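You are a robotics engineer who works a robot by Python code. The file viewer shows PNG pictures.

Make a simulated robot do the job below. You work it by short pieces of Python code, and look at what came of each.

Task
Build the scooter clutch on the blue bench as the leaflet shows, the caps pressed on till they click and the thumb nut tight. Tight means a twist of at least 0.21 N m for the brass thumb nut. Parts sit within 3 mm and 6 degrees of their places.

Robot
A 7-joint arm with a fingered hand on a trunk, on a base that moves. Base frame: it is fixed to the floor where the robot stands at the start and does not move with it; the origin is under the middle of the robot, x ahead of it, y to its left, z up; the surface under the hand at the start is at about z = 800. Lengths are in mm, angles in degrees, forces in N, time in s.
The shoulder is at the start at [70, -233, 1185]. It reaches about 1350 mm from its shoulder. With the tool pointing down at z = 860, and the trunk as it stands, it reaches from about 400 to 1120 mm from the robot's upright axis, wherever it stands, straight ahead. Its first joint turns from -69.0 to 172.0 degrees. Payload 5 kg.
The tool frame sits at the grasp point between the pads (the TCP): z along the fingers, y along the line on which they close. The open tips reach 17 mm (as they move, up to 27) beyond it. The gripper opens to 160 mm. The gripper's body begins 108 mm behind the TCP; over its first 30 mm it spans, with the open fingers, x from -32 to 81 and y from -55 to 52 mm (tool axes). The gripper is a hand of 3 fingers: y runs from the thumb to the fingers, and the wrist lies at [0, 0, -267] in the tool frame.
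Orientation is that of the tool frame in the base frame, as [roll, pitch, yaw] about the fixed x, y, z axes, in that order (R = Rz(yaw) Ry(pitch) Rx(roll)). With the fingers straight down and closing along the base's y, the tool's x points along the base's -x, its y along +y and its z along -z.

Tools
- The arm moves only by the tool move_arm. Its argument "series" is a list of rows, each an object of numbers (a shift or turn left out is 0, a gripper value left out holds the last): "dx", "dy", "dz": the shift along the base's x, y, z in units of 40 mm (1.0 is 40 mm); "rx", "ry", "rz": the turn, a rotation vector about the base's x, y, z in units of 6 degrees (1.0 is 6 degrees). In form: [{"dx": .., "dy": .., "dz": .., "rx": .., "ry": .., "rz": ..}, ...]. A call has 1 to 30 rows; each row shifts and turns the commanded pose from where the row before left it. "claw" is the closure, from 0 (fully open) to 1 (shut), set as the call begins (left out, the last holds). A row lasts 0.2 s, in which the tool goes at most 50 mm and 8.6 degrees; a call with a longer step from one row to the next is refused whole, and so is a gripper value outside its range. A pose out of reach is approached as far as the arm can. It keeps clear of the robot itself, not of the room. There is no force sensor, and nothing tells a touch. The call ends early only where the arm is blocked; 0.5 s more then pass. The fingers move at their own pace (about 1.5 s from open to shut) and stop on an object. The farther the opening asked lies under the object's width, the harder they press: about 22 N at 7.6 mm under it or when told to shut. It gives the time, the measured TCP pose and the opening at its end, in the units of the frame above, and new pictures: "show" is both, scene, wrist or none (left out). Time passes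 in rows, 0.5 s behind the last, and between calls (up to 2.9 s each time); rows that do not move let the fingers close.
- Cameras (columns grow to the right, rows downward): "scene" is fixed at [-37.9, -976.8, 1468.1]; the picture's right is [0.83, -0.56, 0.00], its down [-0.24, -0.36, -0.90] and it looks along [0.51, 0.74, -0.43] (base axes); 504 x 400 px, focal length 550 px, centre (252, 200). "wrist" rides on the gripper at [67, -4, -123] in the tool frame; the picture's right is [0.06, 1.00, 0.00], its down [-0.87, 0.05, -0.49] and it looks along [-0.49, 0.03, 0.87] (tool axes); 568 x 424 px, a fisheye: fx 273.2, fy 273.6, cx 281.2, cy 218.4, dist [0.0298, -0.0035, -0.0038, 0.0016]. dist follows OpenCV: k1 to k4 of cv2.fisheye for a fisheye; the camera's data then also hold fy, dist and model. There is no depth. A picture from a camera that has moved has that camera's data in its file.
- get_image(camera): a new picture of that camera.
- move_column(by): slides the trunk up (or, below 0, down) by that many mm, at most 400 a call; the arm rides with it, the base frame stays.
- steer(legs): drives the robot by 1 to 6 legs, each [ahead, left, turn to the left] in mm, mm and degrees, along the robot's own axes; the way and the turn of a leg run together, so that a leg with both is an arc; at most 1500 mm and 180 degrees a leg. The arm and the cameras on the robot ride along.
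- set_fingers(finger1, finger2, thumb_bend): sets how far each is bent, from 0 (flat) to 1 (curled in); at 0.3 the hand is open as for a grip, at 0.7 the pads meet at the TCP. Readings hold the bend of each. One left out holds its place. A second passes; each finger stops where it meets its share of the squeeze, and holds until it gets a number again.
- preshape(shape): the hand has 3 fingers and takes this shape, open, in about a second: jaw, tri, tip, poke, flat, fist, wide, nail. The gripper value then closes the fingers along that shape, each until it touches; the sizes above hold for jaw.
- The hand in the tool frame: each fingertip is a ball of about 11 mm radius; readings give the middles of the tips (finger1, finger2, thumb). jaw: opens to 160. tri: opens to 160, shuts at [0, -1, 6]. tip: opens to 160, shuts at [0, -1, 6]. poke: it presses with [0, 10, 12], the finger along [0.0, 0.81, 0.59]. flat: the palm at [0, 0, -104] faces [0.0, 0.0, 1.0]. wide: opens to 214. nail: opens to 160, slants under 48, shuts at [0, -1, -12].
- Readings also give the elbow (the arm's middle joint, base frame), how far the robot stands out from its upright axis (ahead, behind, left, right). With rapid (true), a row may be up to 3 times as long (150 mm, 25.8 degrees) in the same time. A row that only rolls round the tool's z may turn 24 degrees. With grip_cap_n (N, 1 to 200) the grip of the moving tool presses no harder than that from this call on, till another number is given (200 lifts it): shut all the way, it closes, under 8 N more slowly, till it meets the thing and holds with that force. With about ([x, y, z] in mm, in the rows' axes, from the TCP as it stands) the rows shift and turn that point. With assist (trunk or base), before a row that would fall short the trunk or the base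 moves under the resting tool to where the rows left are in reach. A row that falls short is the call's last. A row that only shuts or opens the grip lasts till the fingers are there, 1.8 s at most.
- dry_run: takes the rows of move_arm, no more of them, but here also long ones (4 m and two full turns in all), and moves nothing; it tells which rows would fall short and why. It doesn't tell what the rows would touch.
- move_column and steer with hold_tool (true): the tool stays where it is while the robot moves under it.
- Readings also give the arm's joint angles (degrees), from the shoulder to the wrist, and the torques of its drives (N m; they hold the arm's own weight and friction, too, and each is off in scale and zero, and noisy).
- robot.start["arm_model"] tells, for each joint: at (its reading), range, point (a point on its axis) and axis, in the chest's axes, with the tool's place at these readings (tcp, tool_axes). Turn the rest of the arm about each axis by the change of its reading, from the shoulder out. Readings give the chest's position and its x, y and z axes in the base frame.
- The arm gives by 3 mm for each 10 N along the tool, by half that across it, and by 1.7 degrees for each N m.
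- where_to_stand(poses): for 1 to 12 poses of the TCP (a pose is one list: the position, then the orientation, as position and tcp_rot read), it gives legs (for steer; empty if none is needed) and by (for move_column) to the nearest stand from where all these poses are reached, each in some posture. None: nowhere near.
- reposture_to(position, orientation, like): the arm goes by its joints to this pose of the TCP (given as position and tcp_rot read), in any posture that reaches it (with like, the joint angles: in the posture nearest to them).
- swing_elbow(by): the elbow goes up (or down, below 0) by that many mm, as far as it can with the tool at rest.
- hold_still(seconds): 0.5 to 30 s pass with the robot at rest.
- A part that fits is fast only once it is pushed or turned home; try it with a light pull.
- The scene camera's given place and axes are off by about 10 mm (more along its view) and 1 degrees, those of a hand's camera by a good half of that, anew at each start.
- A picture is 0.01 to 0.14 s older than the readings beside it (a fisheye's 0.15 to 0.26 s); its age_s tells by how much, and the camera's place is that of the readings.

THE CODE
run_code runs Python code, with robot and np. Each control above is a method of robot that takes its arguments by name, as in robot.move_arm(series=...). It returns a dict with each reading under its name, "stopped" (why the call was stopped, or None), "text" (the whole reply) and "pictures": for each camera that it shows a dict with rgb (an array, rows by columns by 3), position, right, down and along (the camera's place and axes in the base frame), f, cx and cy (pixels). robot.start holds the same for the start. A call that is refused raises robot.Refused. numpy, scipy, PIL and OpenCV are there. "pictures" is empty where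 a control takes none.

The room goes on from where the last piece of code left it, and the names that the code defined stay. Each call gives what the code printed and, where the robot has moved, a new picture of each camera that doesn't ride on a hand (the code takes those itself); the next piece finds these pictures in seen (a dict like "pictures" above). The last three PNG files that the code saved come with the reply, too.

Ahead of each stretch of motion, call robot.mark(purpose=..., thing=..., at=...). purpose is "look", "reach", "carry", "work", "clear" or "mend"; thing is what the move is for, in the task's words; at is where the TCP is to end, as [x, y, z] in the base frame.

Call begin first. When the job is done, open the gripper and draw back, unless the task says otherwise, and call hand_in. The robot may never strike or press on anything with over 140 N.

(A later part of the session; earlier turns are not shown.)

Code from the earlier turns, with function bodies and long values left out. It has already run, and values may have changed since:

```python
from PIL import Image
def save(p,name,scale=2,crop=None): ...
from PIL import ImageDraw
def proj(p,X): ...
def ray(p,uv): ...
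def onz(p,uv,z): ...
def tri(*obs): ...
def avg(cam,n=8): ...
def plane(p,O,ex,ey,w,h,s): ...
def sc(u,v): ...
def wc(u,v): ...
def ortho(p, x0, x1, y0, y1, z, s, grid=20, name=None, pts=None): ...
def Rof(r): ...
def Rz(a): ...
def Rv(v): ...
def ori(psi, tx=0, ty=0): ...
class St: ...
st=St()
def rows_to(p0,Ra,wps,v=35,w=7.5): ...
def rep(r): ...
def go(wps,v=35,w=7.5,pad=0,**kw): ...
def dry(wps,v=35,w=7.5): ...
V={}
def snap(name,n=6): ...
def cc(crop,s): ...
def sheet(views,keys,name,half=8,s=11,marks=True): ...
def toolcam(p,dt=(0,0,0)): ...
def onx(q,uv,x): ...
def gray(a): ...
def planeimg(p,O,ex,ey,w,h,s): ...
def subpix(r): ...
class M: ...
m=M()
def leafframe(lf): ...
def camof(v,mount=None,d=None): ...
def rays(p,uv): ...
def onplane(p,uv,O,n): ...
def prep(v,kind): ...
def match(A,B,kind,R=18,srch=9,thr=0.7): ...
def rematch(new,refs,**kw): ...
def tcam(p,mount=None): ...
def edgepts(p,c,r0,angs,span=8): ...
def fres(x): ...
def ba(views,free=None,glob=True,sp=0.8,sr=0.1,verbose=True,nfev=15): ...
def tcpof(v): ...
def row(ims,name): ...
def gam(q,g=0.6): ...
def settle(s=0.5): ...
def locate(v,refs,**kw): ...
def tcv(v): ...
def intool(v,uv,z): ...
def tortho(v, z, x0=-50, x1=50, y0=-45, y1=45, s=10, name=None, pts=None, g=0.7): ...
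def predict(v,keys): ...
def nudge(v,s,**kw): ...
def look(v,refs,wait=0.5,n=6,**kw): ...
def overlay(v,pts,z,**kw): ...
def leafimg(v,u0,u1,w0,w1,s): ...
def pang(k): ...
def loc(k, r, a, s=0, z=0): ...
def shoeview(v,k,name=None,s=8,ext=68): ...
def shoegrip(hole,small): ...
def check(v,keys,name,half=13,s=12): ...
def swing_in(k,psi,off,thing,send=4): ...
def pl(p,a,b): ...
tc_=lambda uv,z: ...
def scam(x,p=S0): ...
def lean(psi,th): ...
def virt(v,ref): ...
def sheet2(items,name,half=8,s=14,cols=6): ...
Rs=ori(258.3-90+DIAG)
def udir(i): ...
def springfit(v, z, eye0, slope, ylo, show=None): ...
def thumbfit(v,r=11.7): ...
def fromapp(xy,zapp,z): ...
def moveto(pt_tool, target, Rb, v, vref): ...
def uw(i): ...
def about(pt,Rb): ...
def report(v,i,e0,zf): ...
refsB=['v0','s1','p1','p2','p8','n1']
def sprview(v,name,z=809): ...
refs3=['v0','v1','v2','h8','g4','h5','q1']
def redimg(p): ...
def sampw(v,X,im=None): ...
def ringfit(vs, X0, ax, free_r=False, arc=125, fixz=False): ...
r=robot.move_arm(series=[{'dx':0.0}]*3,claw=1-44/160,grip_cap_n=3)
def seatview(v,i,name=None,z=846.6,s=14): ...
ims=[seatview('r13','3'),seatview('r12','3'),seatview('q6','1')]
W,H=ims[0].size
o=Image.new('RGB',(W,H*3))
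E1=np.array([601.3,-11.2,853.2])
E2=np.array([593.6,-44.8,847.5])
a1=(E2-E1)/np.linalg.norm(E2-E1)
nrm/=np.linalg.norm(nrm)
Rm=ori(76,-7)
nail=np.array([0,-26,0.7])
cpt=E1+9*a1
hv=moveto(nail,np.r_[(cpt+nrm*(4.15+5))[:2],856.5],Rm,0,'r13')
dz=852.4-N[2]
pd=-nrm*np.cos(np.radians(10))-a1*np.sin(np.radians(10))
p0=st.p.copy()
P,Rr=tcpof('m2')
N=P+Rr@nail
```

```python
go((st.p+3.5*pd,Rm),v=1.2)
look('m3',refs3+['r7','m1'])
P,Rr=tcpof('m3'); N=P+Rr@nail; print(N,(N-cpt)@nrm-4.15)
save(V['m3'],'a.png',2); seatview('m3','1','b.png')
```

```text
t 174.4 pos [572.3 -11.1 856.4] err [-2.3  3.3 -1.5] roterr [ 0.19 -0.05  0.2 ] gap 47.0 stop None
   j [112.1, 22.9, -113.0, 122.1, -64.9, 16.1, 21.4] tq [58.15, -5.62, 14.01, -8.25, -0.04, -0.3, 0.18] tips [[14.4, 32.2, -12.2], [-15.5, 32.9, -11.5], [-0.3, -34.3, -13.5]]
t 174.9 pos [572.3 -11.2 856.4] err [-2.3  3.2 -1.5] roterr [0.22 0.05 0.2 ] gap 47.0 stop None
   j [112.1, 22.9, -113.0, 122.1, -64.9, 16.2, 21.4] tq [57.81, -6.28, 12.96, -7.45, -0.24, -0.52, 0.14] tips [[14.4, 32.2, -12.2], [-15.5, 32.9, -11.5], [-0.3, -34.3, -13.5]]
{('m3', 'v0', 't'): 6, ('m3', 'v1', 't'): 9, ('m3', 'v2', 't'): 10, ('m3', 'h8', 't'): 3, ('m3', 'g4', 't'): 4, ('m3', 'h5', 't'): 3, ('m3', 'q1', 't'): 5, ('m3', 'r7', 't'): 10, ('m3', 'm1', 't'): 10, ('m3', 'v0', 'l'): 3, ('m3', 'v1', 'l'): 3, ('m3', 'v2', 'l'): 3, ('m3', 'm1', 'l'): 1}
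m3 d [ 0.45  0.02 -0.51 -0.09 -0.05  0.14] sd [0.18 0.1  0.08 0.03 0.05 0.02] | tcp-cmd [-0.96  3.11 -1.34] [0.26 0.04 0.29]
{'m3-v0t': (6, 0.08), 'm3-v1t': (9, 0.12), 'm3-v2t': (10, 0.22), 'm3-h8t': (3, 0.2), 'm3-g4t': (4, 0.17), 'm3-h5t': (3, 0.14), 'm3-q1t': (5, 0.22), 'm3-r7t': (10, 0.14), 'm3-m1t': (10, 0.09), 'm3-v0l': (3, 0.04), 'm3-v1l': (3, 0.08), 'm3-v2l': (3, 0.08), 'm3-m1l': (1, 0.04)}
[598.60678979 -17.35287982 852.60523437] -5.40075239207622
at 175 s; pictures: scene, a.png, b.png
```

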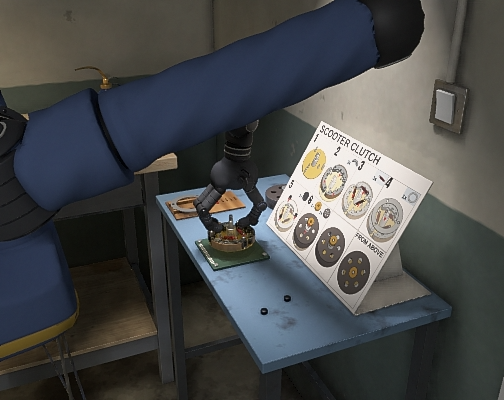

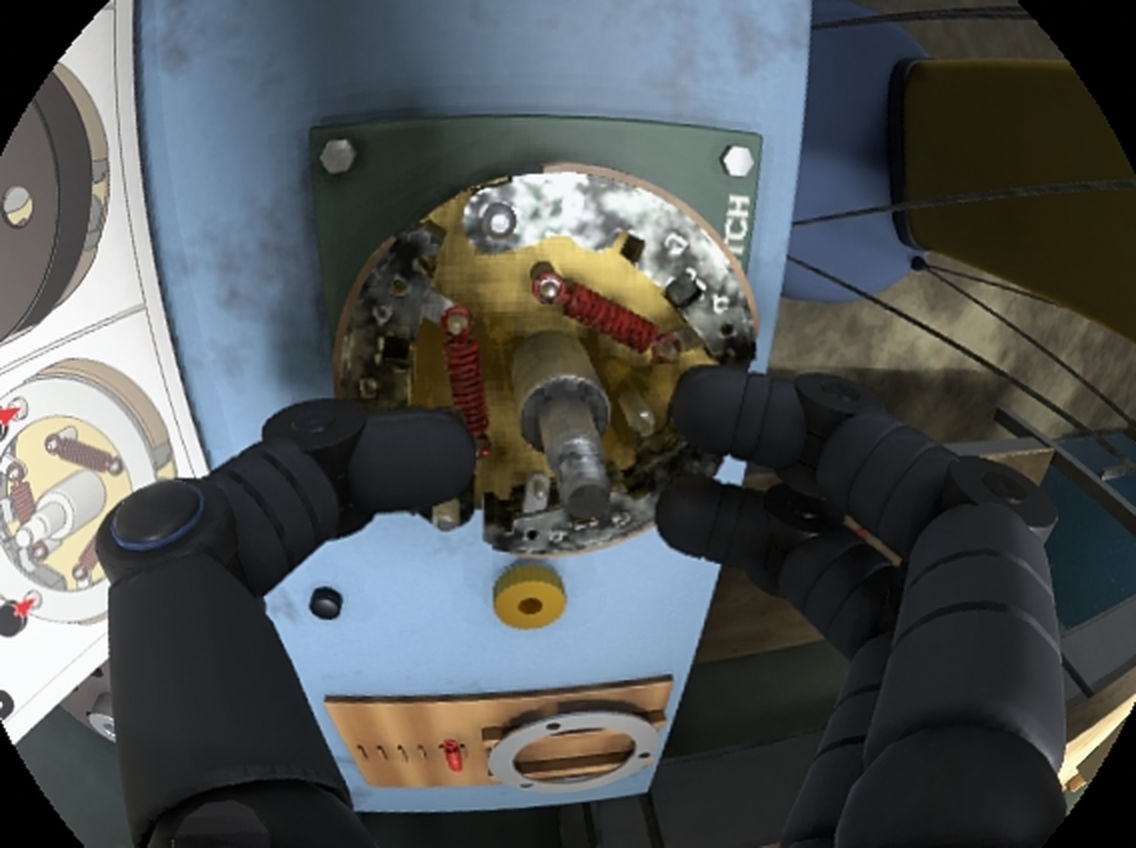

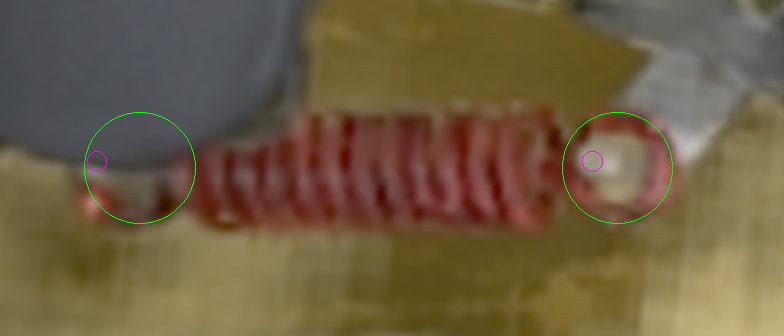

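```python
robot.mark(purpose='clear',thing='spring 1',at=[float(st.p[0]),float(st.p[1]),900.0])
go((st.p+[3,-1,38],ori(78,-3)),v=18,claw=0.744,grip_cap_n=5)
look('m4',refs3+['r7','m1'])
ims=[seatview('m4','1'),seatview('m4','3'),seatview('m4','2')]
W,H=ims[0].size; o=Image.new('RGB',(W,H*3))
for i,im in enumerate(ims): o.paste(im,(0,i*H))
o.save('b.png'); save(V['m4'],'a.png',2); shoeview('m4',['P1','P2','P3'],'c.png')
```

```text
t 176.0 pos [576.2 -11.5 895.1] err [-1.4  3.9 -0.8] roterr [ 0.22  0.06 -0.2 ] gap 40.4 stop None
   j [115.8, 22.7, -111.7, 124.1, -66.3, 16.0, 22.0] tq [56.19, -8.4, 14.52, -8.71, -0.32, -0.94, 0.16] tips [[15.3, 30.2, -12.8], [-15.2, 31.2, -12.6], [-0.1, -31.8, -12.7]]
t 176.5 pos [575.7 -11.4 895. ] err [-1.9  4.  -0.9] roterr [ 0.22  0.06 -0.2 ] gap 40.8 stop None
   j [115.8, 22.6, -111.7, 124.2, -66.4, 16.1, 22.0] tq [56.29, -7.18, 13.7, -10.1, -0.21, -0.56, 0.03] tips [[15.3, 30.2, -12.8], [-15.2, 31.2, -12.6], [-0.1, -31.8, -12.7]]
{('m4', 'v0', 't'): 14, ('m4', 'v1', 't'): 13, ('m4', 'v2', 't'): 14, ('m4', 'h8', 't'): 4, ('m4', 'g4', 't'): 5, ('m4', 'h5', 't'): 3, ('m4', 'q1', 't'): 8, ('m4', 'r7', 't'): 16, ('m4', 'm1', 't'): 13, ('m4', 'v0', 'l'): 12, ('m4', 'v1', 'l'): 11, ('m4', 'v2', 'l'): 12, ('m4', 'h8', 'l'): 3, ('m4', 'q1', 'l'): 2, ('m4', 'r7', 'l'): 3, ('m4', 'm1', 'l'): 4}
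m4 d [-0.04 -1.07  0.42  0.04  0.04  0.12] sd [0.16 0.07 0.07 0.02 0.04 0.01] | tcp-cmd [-1.47  2.87 -1.19] [ 0.22  0.12 -0.06]
{'m4-v0t': (14, 0.11), 'm4-v1t': (13, 0.15), 'm4-v2t': (14, 0.12), 'm4-h8t': (4, 0.16), 'm4-g4t': (5, 0.15), 'm4-h5t': (3, 0.13), 'm4-q1t': (8, 0.19), 'm4-r7t': (16, 0.12), 'm4-m1t': (13, 0.09), 'm4-v0l': (12, 0.03), 'm4-v1l': (11, 0.06), 'm4-v2l': (12, 0.04), 'm4-h8l': (3, 0.01), 'm4-q1l': (2, 0.09), 'm4-r7l': (3, 0.06), 'm4-m1l': (4, 0.05)}
at 176 s; pictures: scene, b.png, a.png, c.png
```

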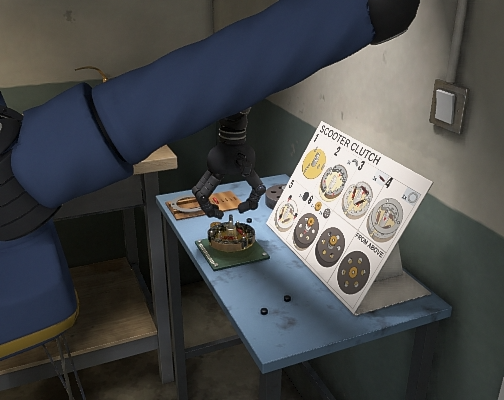

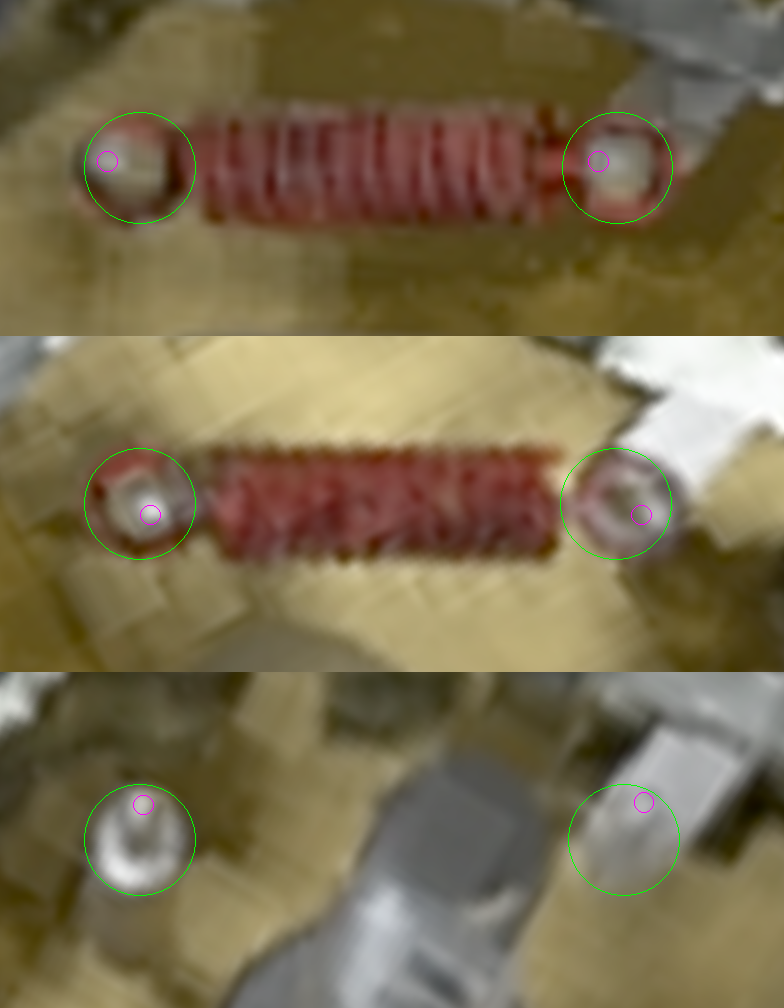

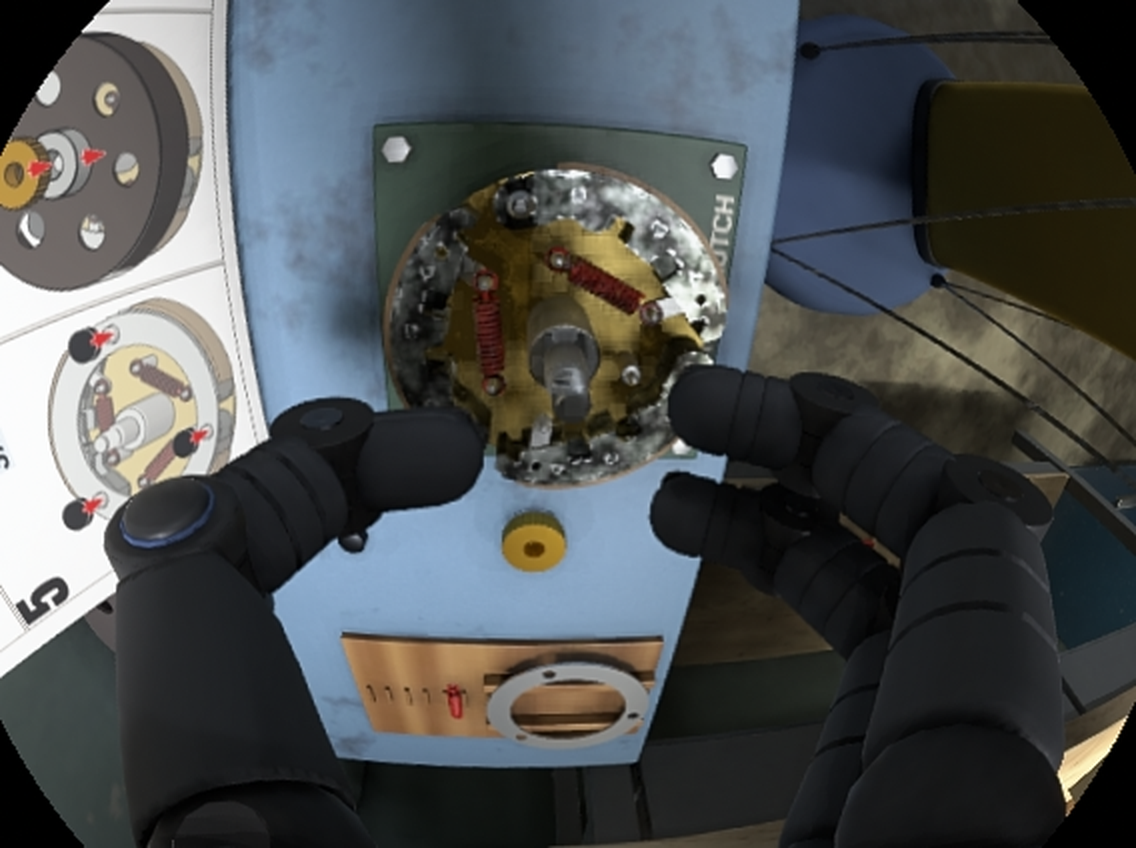

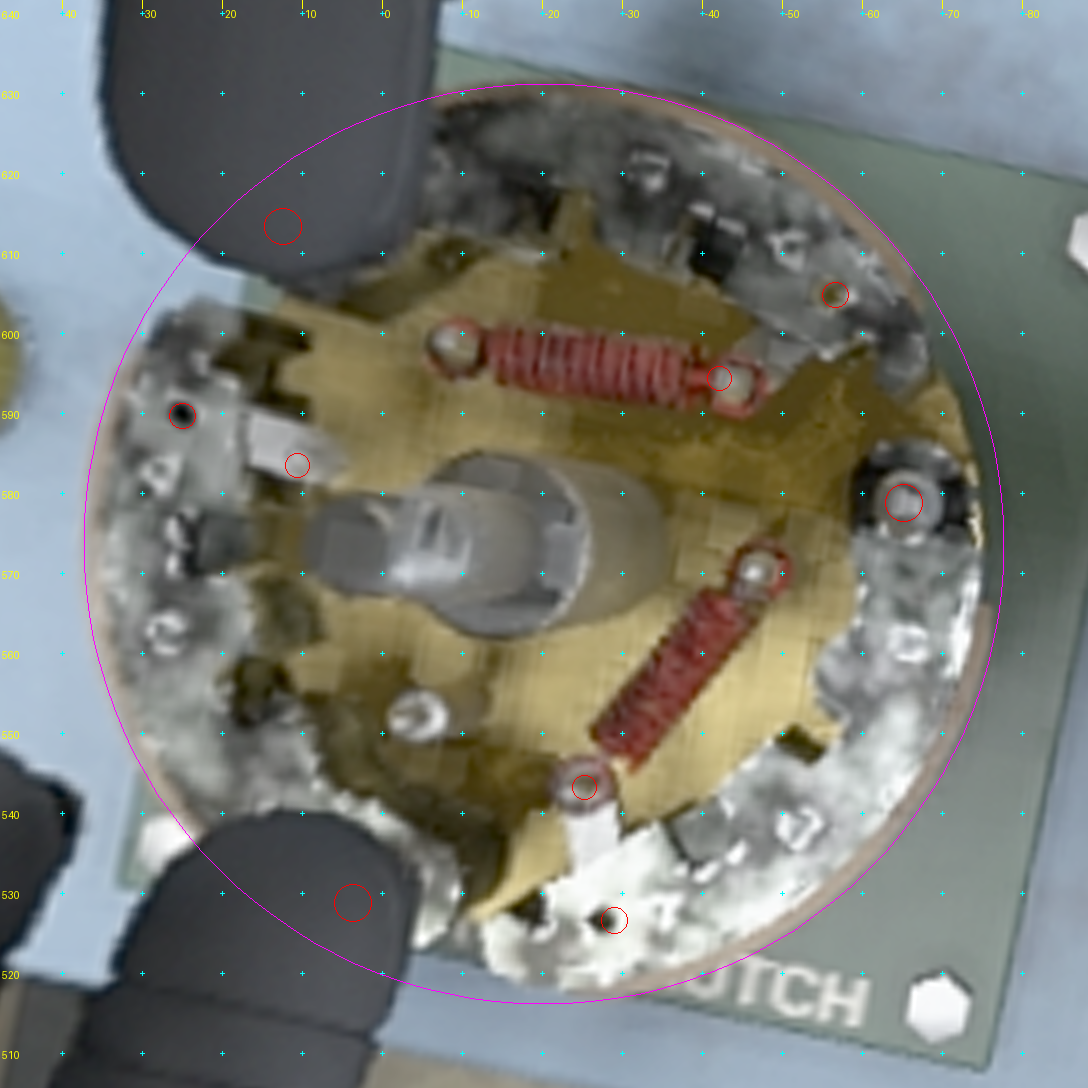

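```python
tgt3=tcpof('r2')[0]+np.array([-25.35,5.5,0])+[0,-0.8,-0.2]; print(tgt3)
ims=[]
for v in ['r1','r6']:
    im=ortho(gam(camof(v)),540,720,160,310,812,5,10); d=ImageDraw.Draw(im)
    for t,r in (([15,31,0],10),([-15,31,0],10),([-15,55,0],10),([0,-33,0],11.7),([0,-55,0],11.7)):
        X=tgt3+Rs@np.array(t); u,w=(310-X[1])*5,(720-X[0])*5; d.ellipse([u-r*5,w-r*5,u+r*5,w+r*5],outline=(255,0,255))
    ims.append(im)
row(ims,'a.png')
```

```text
[688.50406337 222.4539311  803.7326562 ]
at 176 s; pictures: a.png
```

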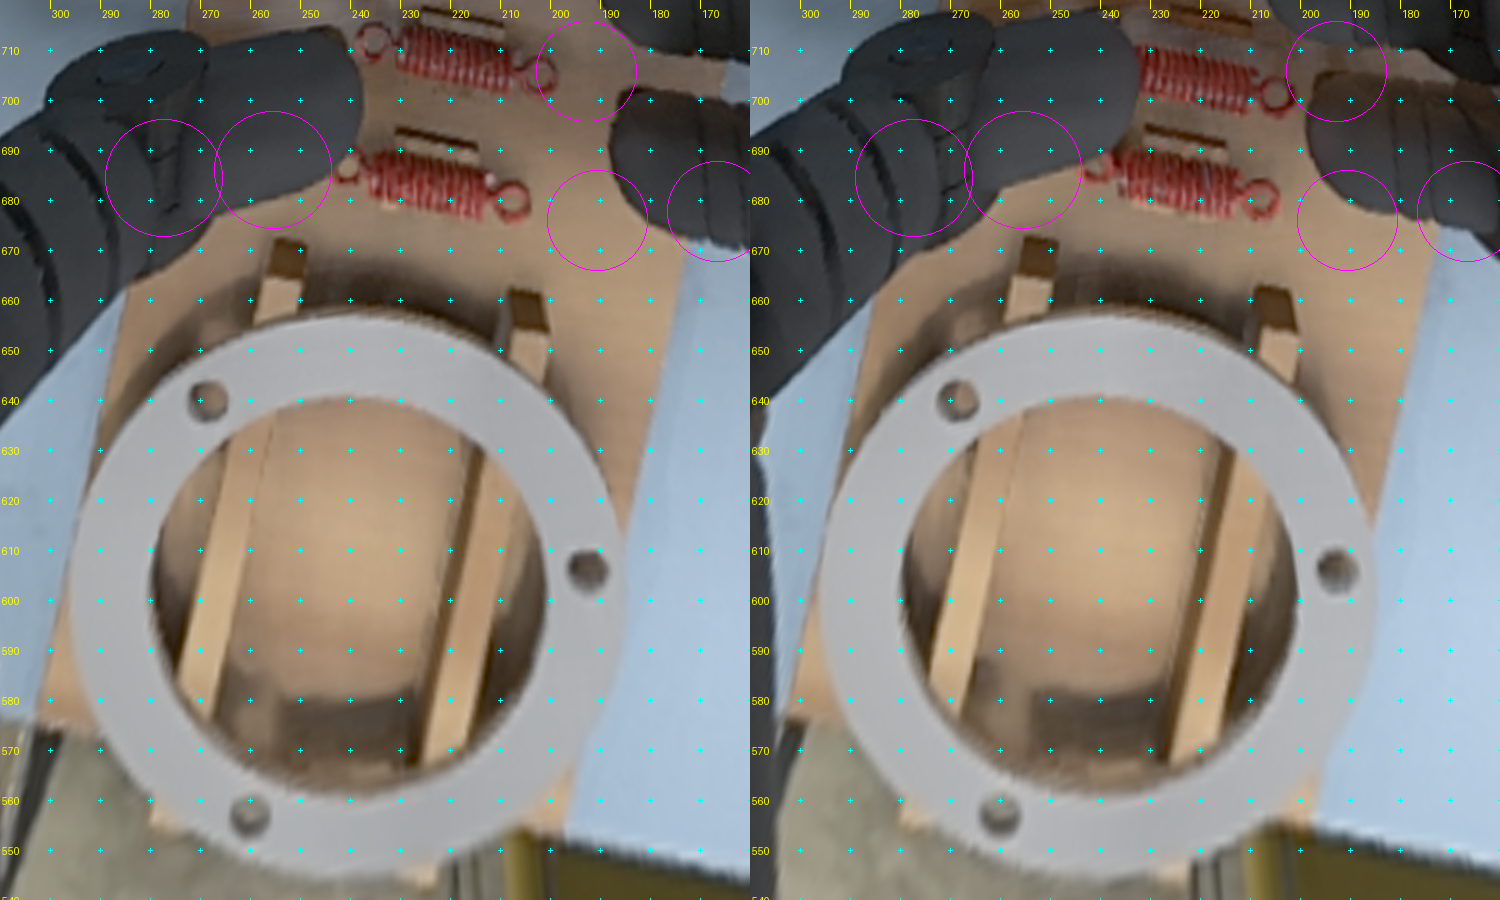

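```python
robot.mark(purpose='reach',thing='spring 3',at=[float(x) for x in tgt3])
hov=np.r_[tgt3[:2]+[1.2,-2.3],820]; p0=st.p.copy()
go([(np.r_[p0[:2]+[3,8],916],ori(84)),(np.r_[p0[:2]*0.3+hov[:2]*0.7,900],ori(150)),(np.r_[hov[:2],848],Rs),(hov,Rs)],v=32,w=7.5)
look('t1',refsB+['r1'])
P,Rr=tcpof('t1'); print('to go',(tgt3-P).round(2))
sprview('t1','b.png')
```

```text
t 180.2 pos [688.9 223.6 819.4] err [-0.8  3.4 -0.6] roterr [-0.12  0.29  0.2 ] gap 40.8 stop None
   j [114.6, -6.3, -122.6, 93.9, -53.2, 22.3, -84.1] tq [63.38, 5.17, 12.62, -12.69, -0.07, -0.86, 0.41] tips [[15.3, 30.2, -12.8], [-15.2, 31.2, -12.6], [-0.1, -31.8, -12.7]]
t 180.7 pos [689.1 223.8 819. ] err [-0.6  3.6 -1. ] roterr [-0.12  0.29  0.2 ] gap 40.8 stop None
   j [114.6, -6.3, -122.6, 93.9, -53.2, 22.3, -84.0] tq [65.0, 6.63, 12.28, -11.73, -0.22, -1.03, 0.18] tips [[15.3, 30.2, -12.8], [-15.2, 31.2, -12.6], [-0.1, -31.8, -12.7]]
{('t1', 'v0', 't'): 10, ('t1', 's1', 't'): 1, ('t1', 'p2', 't'): 1, ('t1', 'n1', 't'): 4, ('t1', 'r1', 't'): 5}
t1 d [-0.77  0.14 -0.33 -0.    0.02  0.01] sd [0.2  0.19 0.15 0.05 0.07 0.03] | tcp-cmd [-1.21  3.38 -1.74] [-0.04  0.5   0.09]
{'t1-v0t': (10, 0.18), 't1-s1t': (1, 0.29), 't1-p2t': (1, 0.21), 't1-n1t': (4, 0.17), 't1-r1t': (5, 0.13)}
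to go [  0.01  -1.08 -14.53]
at 181 s; pictures: scene, b.png
```

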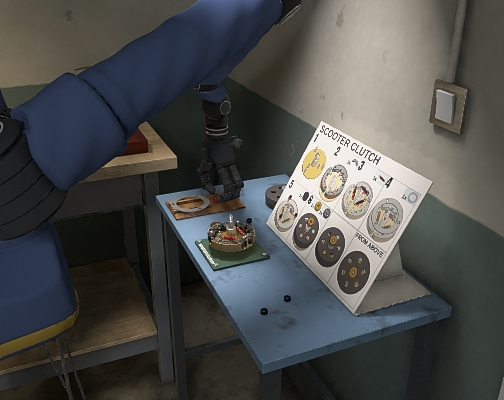

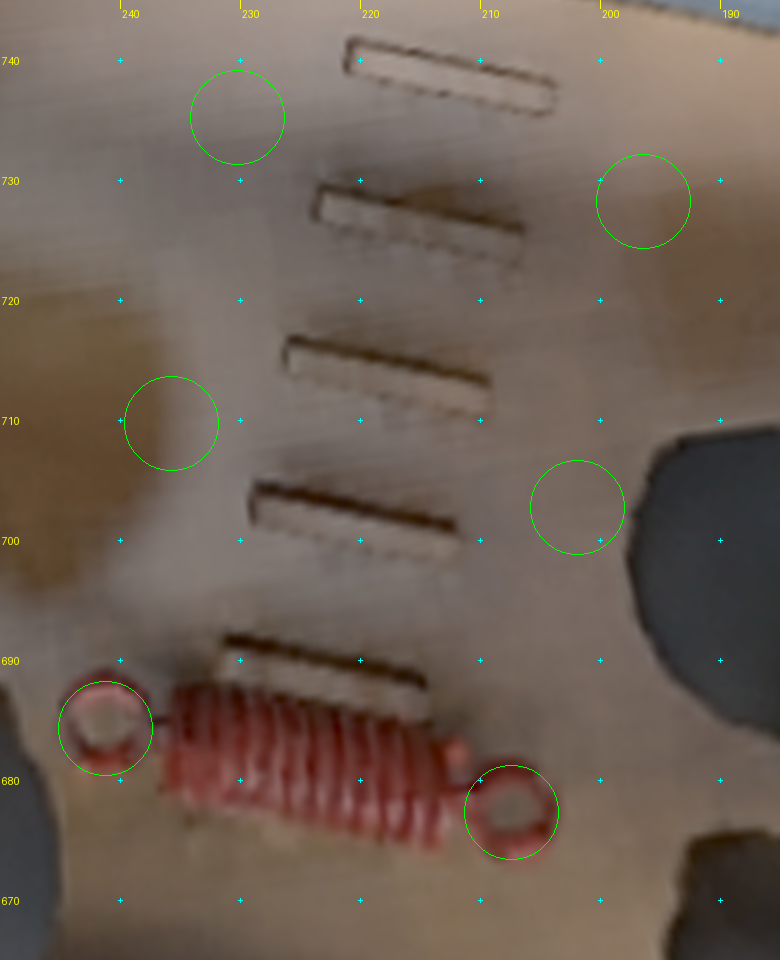

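```python
g=st.p+np.array([0.0,0.0,-15.0])
go((g,Rs),v=8)
look('t2',refsB+['r1','t1'])
P,Rr=tcpof('t2'); print('err',(P-tgt3).round(2))
if np.abs(P-tgt3)[:2].max()<1.9 and abs((P-tgt3)[2])<1.2:
    r=robot.move_arm(series=[{'dx':0.0}]*5,claw=1,grip_cap_n=5); rep(r)
    look('t3',refsB+['r1','t1'],wait=0)
    robot.mark(purpose='carry',thing='spring 3',at=[float(g[0]),float(g[1]),813.0])
    go((g+[0,0,9],Rs),v=3,pad=2)
    look('t4',refsB+['r1','t1'],wait=1.0)
    row([tortho(v,-2,x0=-45,x1=30,y0=-45,y1=45,s=6) for v in ['t2','t3','t4']],'a.png'); thumbfit('t4')
```

```text
t 181.6 pos [688.6 222.8 805.3] err [-1.1  2.6  0.3] roterr [0.08 0.31 0.2 ] gap 40.9 stop None
   j [113.6, -6.6, -123.1, 93.7, -52.9, 21.3, -84.0] tq [61.57, 3.96, 12.05, -10.36, -0.15, -0.86, 0.16] tips [[15.3, 30.2, -12.8], [-15.2, 31.2, -12.6], [-0.1, -31.8, -12.7]]
t 182.1 pos [688.7 222.7 805.3] err [-1.   2.5  0.3] roterr [0.08 0.31 0.1 ] gap 40.9 stop None
   j [113.5, -6.6, -123.1, 93.6, -52.9, 21.3, -84.0] tq [62.04, 4.45, 12.48, -12.49, -0.17, -1.22, 0.38] tips [[15.3, 30.2, -12.8], [-15.2, 31.2, -12.6], [-0.1, -31.8, -12.7]]
{('t2', 'v0', 't'): 7, ('t2', 's1', 't'): 1, ('t2', 'p1', 't'): 1, ('t2', 'p2', 't'): 2, ('t2', 'p8', 't'): 2, ('t2', 'n1', 't'): 6, ('t2', 'r1', 't'): 4, ('t2', 't1', 't'): 11}
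t2 d [-0.43  1.2  -0.29  0.07 -0.04  0.01] sd [0.16 0.19 0.13 0.06 0.06 0.02] | tcp-cmd [-1.99  3.03 -1.11] [-0.04  0.32  0.09]
{'t2-v0t': (7, 0.12), 't2-s1t': (1, 0.14), 't2-p1t': (1, 0.37), 't2-p2t': (2, 0.5), 't2-p8t': (2, 0.44), 't2-n1t': (6, 0.16), 't2-r1t': (4, 0.12), 't2-t1t': (11, 0.12)}
err [-0.79  0.73  0.15]
t 183.4 pos [688.1 222.5 805. ] err [-1.6  2.3  0. ] roterr [0.08 0.31 0.1 ] gap 30.1 stop None
   j [113.5, -6.6, -123.1, 93.7, -52.9, 21.3, -84.0] tq [61.25, 4.15, 12.41, -12.47, 0.58, -0.99, 0.28] tips [[14.6, 21.6, -11.6], [-14.9, 27.7, -11.3], [-0.1, -27.6, -13.8]]
{('t3', 'v0', 't'): 7, ('t3', 's1', 't'): 3, ('t3', 'p1', 't'): 1, ('t3', 'p2', 't'): 1, ('t3', 'p8', 't'): 1, ('t3', 'n1', 't'): 4, ('t3', 'r1', 't'): 3, ('t3', 't1', 't'): 11}
t3 d [-0.53 -0.4   0.59  0.11  0.03  0.15] sd [0.14 0.22 0.12 0.06 0.06 0.02] | tcp-cmd [-1.64  2.39 -1.04] [-0.1   0.38  0.02]
{'t3-v0t': (7, 0.12), 't3-s1t': (3, 0.27), 't3-p1t': (1, 0.46), 't3-p2t': (1, 0.64), 't3-p8t': (1, 0.37), 't3-n1t': (4, 0.14), 't3-r1t': (3, 0.08), 't3-t1t': (11, 0.08)}
t 184.8 pos [687.6 222.1 812.8] err [-2.1  1.9 -1.2] roterr [0.07 0.41 0.1 ] gap 24.1 stop None
   j [114.1, -6.3, -122.7, 94.0, -53.2, 21.7, -84.0] tq [65.16, 4.21, 12.2, -12.93, -0.06, -1.11, 0.14] tips [[14.9, 17.5, -12.6], [-15.6, 25.6, -11.4], [0.1, -25.4, -14.0]]
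t 185.8 pos [687.6 222.  812.8] err [-2.1  1.8 -1.2] roterr [0.07 0.41 0.1 ] gap 22.7 stop None
   j [114.1, -6.3, -122.7, 94.0, -53.2, 21.7, -84.0] tq [64.22, 5.39, 11.83, -10.35, -0.32, -0.89, 0.45] tips [[14.9, 17.5, -12.6], [-15.1, 24.4, -12.1], [-0.4, -23.8, -13.7]]
{('t4', 'v0', 't'): 8, ('t4', 'p2', 't'): 2, ('t4', 'p8', 't'): 1, ('t4', 'n1', 't'): 5, ('t4', 'r1', 't'): 4, ('t4', 't1', 't'): 14}
t4 d [-0.38 -0.03  0.83 -0.08  0.1   0.03] sd [0.16 0.18 0.13 0.05 0.06 0.02] | tcp-cmd [-2.19  2.65 -2.16] [-0.02  0.43  0.  ]
{'t4-v0t': (8, 0.22), 't4-p2t': (2, 0.17), 't4-p8t': (1, 0.23), 't4-n1t': (5, 0.22), 't4-r1t': (4, 0.31), 't4-t1t': (14, 0.16)}
t4 thumb [-22.08 -14.59] 0.16 [ -0.4 -23.8 -13.7]
at 186 s; pictures: scene, a.png
```

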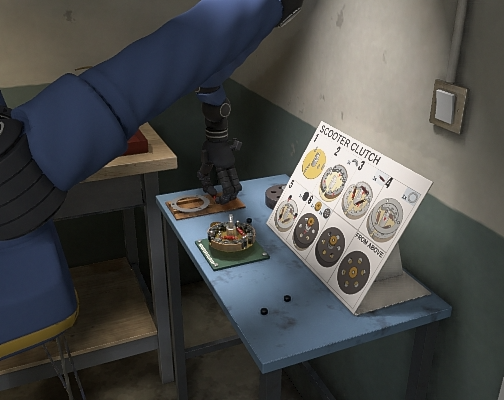

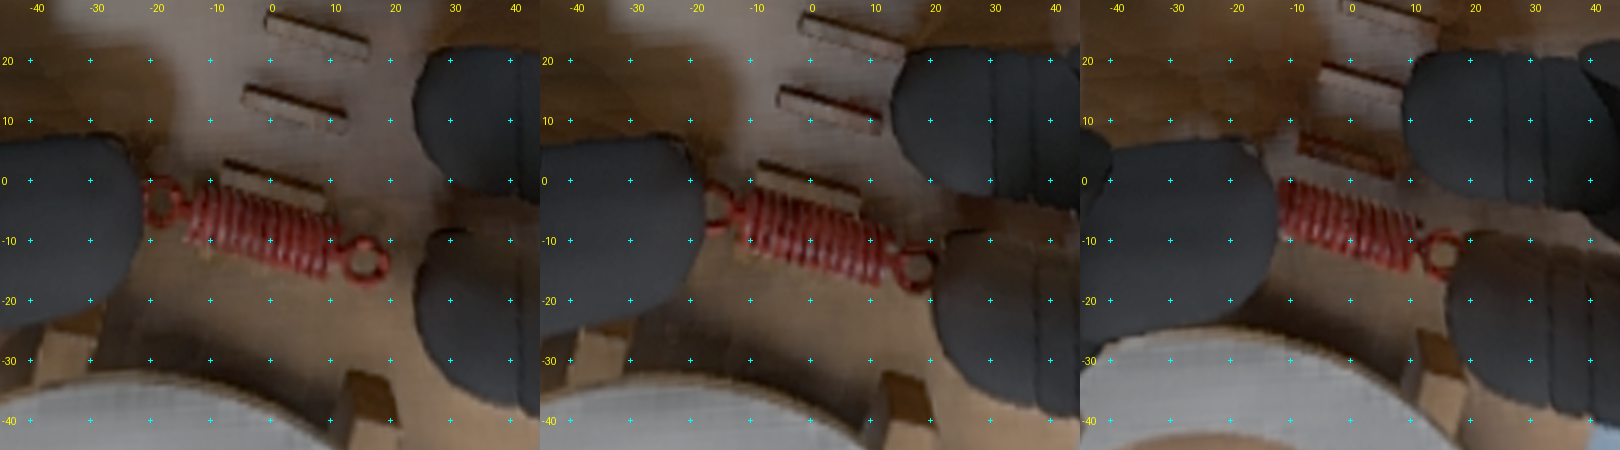

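```python
look('t5',refsB+['r1','t1'],wait=1.0); th=thumbfit('t5')
if th[0]>-22.3:
    r=robot.move_arm(series=[{'dx':0.0}]*4,claw=1-28/160,grip_cap_n=5); rep(r)
    look('t6',refsB+['r1','t1'],wait=0.5); thumbfit('t6')
    row([tortho(v,-2,x0=-30,x1=20,y0=-35,y1=35,s=8) for v in ['t5','t6','r6']],'a.png')
    springfit('t6',-2,np.array([-11.5,11.]),-0.23,-15)
```

```text
t 186.8 pos [687.6 222.  812.8] err [-2.1  1.8 -1.2] roterr [0.07 0.41 0.1 ] gap 22.7 stop None
   j [114.1, -6.3, -122.7, 94.0, -53.2, 21.7, -84.0] tq [64.83, 4.62, 12.64, -12.55, -0.38, -1.02, 0.23] tips [[14.9, 17.5, -12.6], [-15.1, 24.4, -12.1], [-0.4, -23.8, -13.7]]
{('t5', 'v0', 't'): 6, ('t5', 's1', 't'): 1, ('t5', 'p1', 't'): 1, ('t5', 'p2', 't'): 1, ('t5', 'p8', 't'): 2, ('t5', 'n1', 't'): 5, ('t5', 'r1', 't'): 3, ('t5', 't1', 't'): 11}
t5 d [-0.5   0.12  0.94 -0.07  0.07  0.06] sd [0.14 0.19 0.12 0.05 0.06 0.02] | tcp-cmd [-2.25  2.79 -2.08] [-0.01  0.4   0.04]
{'t5-v0t': (6, 0.13), 't5-s1t': (1, 0.07), 't5-p1t': (1, 0.29), 't5-p2t': (1, 0.44), 't5-p8t': (2, 0.16), 't5-n1t': (5, 0.2), 't5-r1t': (3, 0.24), 't5-t1t': (11, 0.1)}
t5 thumb [-22.05 -14.61] 0.09 [ -0.4 -23.8 -13.7]
t 188.3 pos [687.6 222.  812.8] err [-2.1  1.8 -1.2] roterr [0.07 0.41 0.1 ] gap 28.0 stop None
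   j [114.1, -6.3, -122.7, 94.0, -53.2, 21.7, -84.0] tq [63.92, 6.52, 11.23, -10.67, -0.27, -0.8, 0.19] tips [[14.7, 24.4, -12.2], [-15.1, 25.0, -12.1], [-0.7, -26.9, -12.9]]
t 188.9 pos [687.6 222.  812.8] err [-2.1  1.8 -1.2] roterr [0.07 0.41 0.1 ] gap 28.1 stop None
   j [114.1, -6.3, -122.7, 94.0, -53.2, 21.7, -84.0] tq [63.64, 5.04, 11.89, -11.79, -0.11, -0.84, 0.33] tips [[14.7, 24.4, -12.2], [-15.1, 25.0, -12.1], [-0.7, -25.1, -14.2]]
{('t6', 'v0', 't'): 7, ('t6', 'p1', 't'): 1, ('t6', 'p2', 't'): 2, ('t6', 'p8', 't'): 1, ('t6', 'n1', 't'): 5, ('t6', 'r1', 't'): 4, ('t6', 't1', 't'): 15}
t6 d [-0.56 -0.24  0.91 -0.04  0.06  0.06] sd [0.17 0.18 0.13 0.05 0.06 0.03] | tcp-cmd [-2.29  2.51 -2.13] [0.03 0.39 0.03]
{'t6-v0t': (7, 0.11), 't6-p1t': (1, 0.29), 't6-p2t': (2, 0.48), 't6-p8t': (1, 0.19), 't6-n1t': (5, 0.14), 't6-r1t': (4, 0.2), 't6-t1t': (15, 0.16)}
t6 thumb [-24.16 -14.55] 0.38 [ -0.7 -25.1 -14.2]
t6 eye [-10.9   12.69] slopes -0.271 -0.285 axis at eye -10.96 width 9.74 pitch_y 1.9569 pitch 2.0311
at 189 s; pictures: scene, a.png
```

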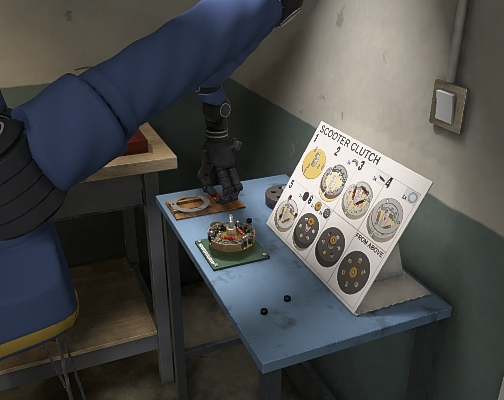

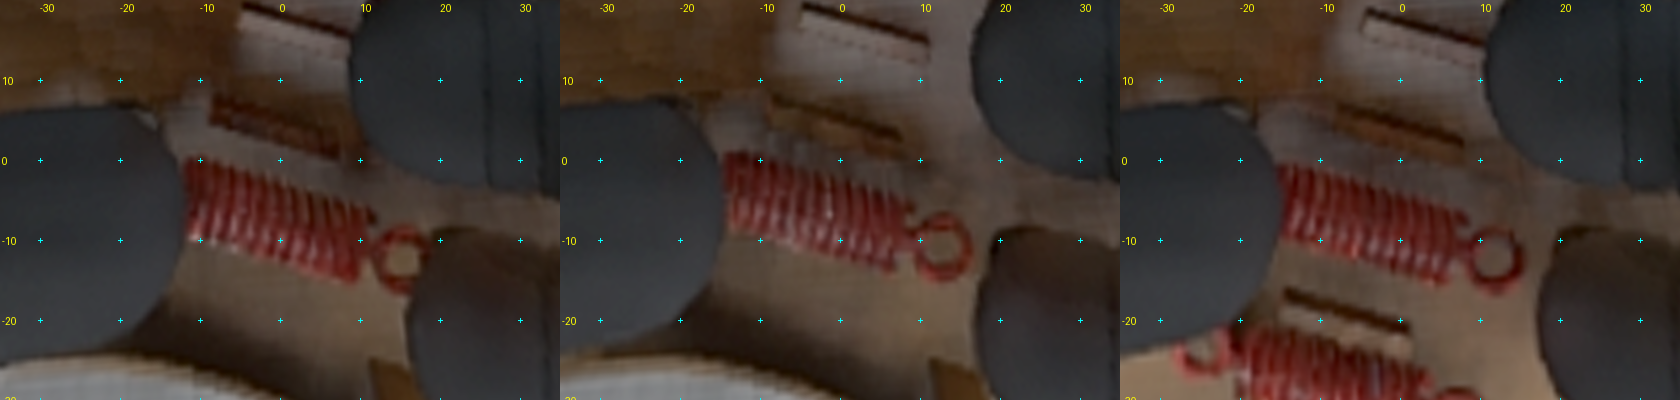

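```python
R2=ori(udir('2')-90+15.0,5.5)
eF=np.array([-11.6,12.0,0]); h2=m.L['G2']+[0,0,7]-R2@eF-np.array([-1,2.3,-1]); print(h2,m.L['G2'],m.L['Q2'])
p0=st.p.copy(); mix=lambda a,z: np.r_[p0[:2]*(1-a)+h2[:2]*a,z]
wp=[(mix(0.08,868),ori(160,1)),(mix(0.4,905),ori(85,3)),(mix(0.8,913),ori(0,5)),(mix(1,910),R2),(mix(1,880),R2)]
dry([(p0+[0,0,14],Rs)]+wp+[(h2,R2)])
for k in ['S','P1','P2','P3','Q2','G2','Q1','G3']: print(k,(R2.T@(m.L[k]-h2+[0,0,9]-np.array([-1,2.3,-1]))).round(1))
robot.mark(purpose='carry',thing='spring 3',at=[float(x) for x in h2-[0,0,9]])
go((p0+[0,0,14],Rs),v=7)
go(wp,v=20,w=5)
go((h2,R2),v=8)
refs2=['v0','v1','v2','h8','g4','h5','q1','r7','m4']
look('t7',refs2)
save(V['t7'],'a.png',2)
def ov2(v): overlay(v,[(m.L['Q2'],1.0),(np.r_[m.L['Q2'][:2],845.7],3),(m.L['G2'],1.0),(m.L['P2'],3.2),(m.L['Q1'],1.0)],-2,x0=-40,x1=25,y0=-45,y1=35,s=14,name='b.png')
ov2('t7')
eF,eH=report('t7','2',np.array([-11.,12.]),0)
```

```text
[568.90594639   8.57669774 861.15014903] [584.4   8.6 852. ] [552.18044983  -3.96326914 851.67783176]
Traceback (most recent call last):
  File "code100", line 5, in <module>
    dry([(p0+[0,0,14],Rs)]+wp+[(h2,R2)])
    ~~~^^^^^^^^^^^^^^^^^^^^^^^^^^^^^^^^^
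  File "code4", line 36, in dry
    print(robot.dry_run(series=rows_to(st.p,st.R,wps,v,w))['text'])
          ~~~~~~~~~~~~~^^^^^^^^^^^^^^^^^^^^^^^^^^^^^^^^^^^
Refused: the rows must be a list of 1 to 30 entries
at 189 s; pictures: none, as the robot has not moved
```

```python
print(robot.dry_run(series=rows_to(st.p,st.R,[(p0+[0,0,14],Rs)]+wp+[(h2,R2)],60,15))['text'])
for k in ['S','P1','P2','P3','Q2','G2','Q1','G3']: print(k,(R2.T@(m.L[k]-h2+[0,0,9]-np.array([-1,2.3,-1]))).round(1))
```

```text
every row is in reach
fingertips at the last pose, as now bent (base frame): [[579.0, 38.0, 869.0], [598.0, 14.0, 869.0], [549.0, -3.0, 876.0]]
S [-28.4 -17.9 -43.1]
P1 [-28.7  31.8  -9.1]
P2 [ 11.8 -36.9  -2.5]
P3 [-68.4 -37.4  -2.5]
Q2 [ -2.6 -21.4   1.5]
G2 [-11.6  11.8  -2. ]
Q1 [-34.5  12.2  -1.7]
G3 [-15.2 -40.4   3.3]
at 189 s; pictures: scene
```

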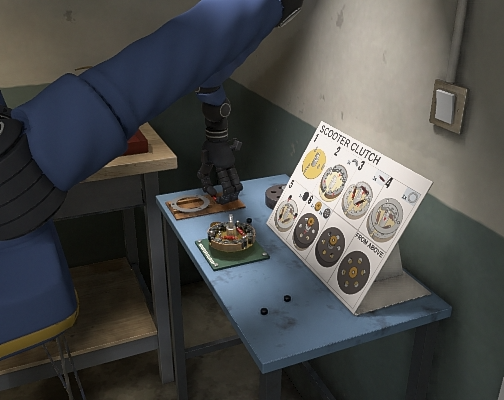

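```python
robot.mark(purpose='carry',thing='spring 3',at=[float(x) for x in h2-[0,0,9]])
go((p0+[0,0,14],Rs),v=7)
go(wp,v=20,w=4.6)
go((h2,R2),v=8)
refs2=['v0','v1','v2','h8','g4','h5','q1','r7','m4']
look('t7',refs2)
save(V['t7'],'a.png',2)
def ov2(v): overlay(v,[(m.L['Q2'],1.0),(np.r_[m.L['Q2'][:2],845.7],3),(m.L['G2'],1.0),(m.L['P2'],3.2),(m.L['Q1'],1.0)],-2,x0=-40,x1=25,y0=-45,y1=35,s=14,name='b.png')
ov2('t7')
eF,eH=report('t7','2',np.array([-11.,12.]),0)
```

```text
t 189.7 pos [688.5 222.3 826.9] err [-1.2  2.1 -1.1] roterr [-0.03  0.4  -0.  ] gap 28.5 stop None
   j [115.0, -6.1, -122.1, 94.1, -53.7, 22.6, -84.1] tq [63.86, 5.11, 12.21, -13.26, -0.36, -0.91, 0.34] tips [[14.7, 24.4, -12.2], [-15.1, 25.0, -12.1], [0.0, -25.9, -13.6]]
t 201.8 pos [568.8   7.6 879.3] err [-0.1 -1.  -0.7] roterr [-0.16  0.38  0.3 ] gap 28.2 stop None
   j [115.2, 17.0, -112.7, 121.4, -67.7, 18.3, 155.1] tq [59.96, -5.27, 13.87, -8.46, -0.17, -0.73, 0.34] tips [[14.7, 24.4, -12.2], [-15.1, 25.0, -12.1], [0.0, -25.9, -13.6]]
t 202.9 pos [567.6  10.8 861.5] err [-1.3  2.2  0.3] roterr [-0.24  0.32  0.3 ] gap 28.2 stop None
   j [113.6, 16.5, -113.3, 121.2, -67.4, 16.5, 155.3] tq [58.16, -4.98, 14.85, -7.69, -0.32, -0.69, 0.46] tips [[14.7, 24.4, -12.2], [-15.1, 25.0, -12.1], [0.0, -25.9, -13.6]]
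t 203.4 pos [567.7  10.4 861.4] err [-1.2  1.8  0.2] roterr [-0.16  0.38  0.3 ] gap 27.7 stop None
   j [113.6, 16.6, -113.3, 121.2, -67.4, 16.5, 155.3] tq [57.83, -4.11, 12.77, -7.92, -0.47, -0.64, 0.19] tips [[14.7, 24.4, -12.2], [-15.1, 25.0, -12.1], [0.4, -25.9, -11.9]]
{('t7', 'v0', 't'): 10, ('t7', 'v1', 't'): 11, ('t7', 'v2', 't'): 5, ('t7', 'h8', 't'): 6, ('t7', 'g4', 't'): 4, ('t7', 'h5', 't'): 8, ('t7', 'q1', 't'): 9, ('t7', 'r7', 't'): 9, ('t7', 'm4', 't'): 4, ('t7', 'v0', 'l'): 11, ('t7', 'v1', 'l'): 8, ('t7', 'v2', 'l'): 9, ('t7', 'h8', 'l'): 7, ('t7', 'g4', 'l'): 3, ('t7', 'h5', 'l'): 1, ('t7', 'q1', 'l'): 2, ('t7', 'r7', 'l'): 4, ('t7', 'm4', 'l'): 5}
t7 d [-1.5  -0.7  -0.47 -0.09 -0.13  0.08] sd [0.16 0.12 0.16 0.02 0.04 0.02] | tcp-cmd [-1.51  0.65 -0.98] [-0.27  0.34  0.33]
{'t7-v0t': (10, 0.13), 't7-v1t': (11, 0.22), 't7-v2t': (5, 0.21), 't7-h8t': (6, 0.12), 't7-g4t': (4, 0.12), 't7-h5t': (8, 0.13), 't7-q1t': (9, 0.11), 't7-r7t': (9, 0.13), 't7-m4t': (4, 0.18), 't7-v0l': (11, 0.03), 't7-v1l': (8, 0.04), 't7-v2l': (9, 0.02), 't7-h8l': (7, 0.03), 't7-g4l': (3, 0.08), 't7-h5l': (1, 0.11), 't7-q1l': (2, 0.09), 't7-r7l': (4, 0.06), 't7-m4l': (5, 0.03)}
t7 eye [-9.94 12.49] slopes -0.262 -0.28 axis at eye -10.13 width 9.1 pitch_y 1.8797 pitch 1.9475
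t7 thumb [-25.1  -11.52] 0.38 [  0.4 -25.9 -11.9]
free eye - peg (u,w,z) [-0.36 -0.73  6.85] held eye - post [-0.1  -1.08 10.14] held eye - thumb [-2.52  4.58 12.  ]
at 203 s; pictures: scene, a.png, b.png
```

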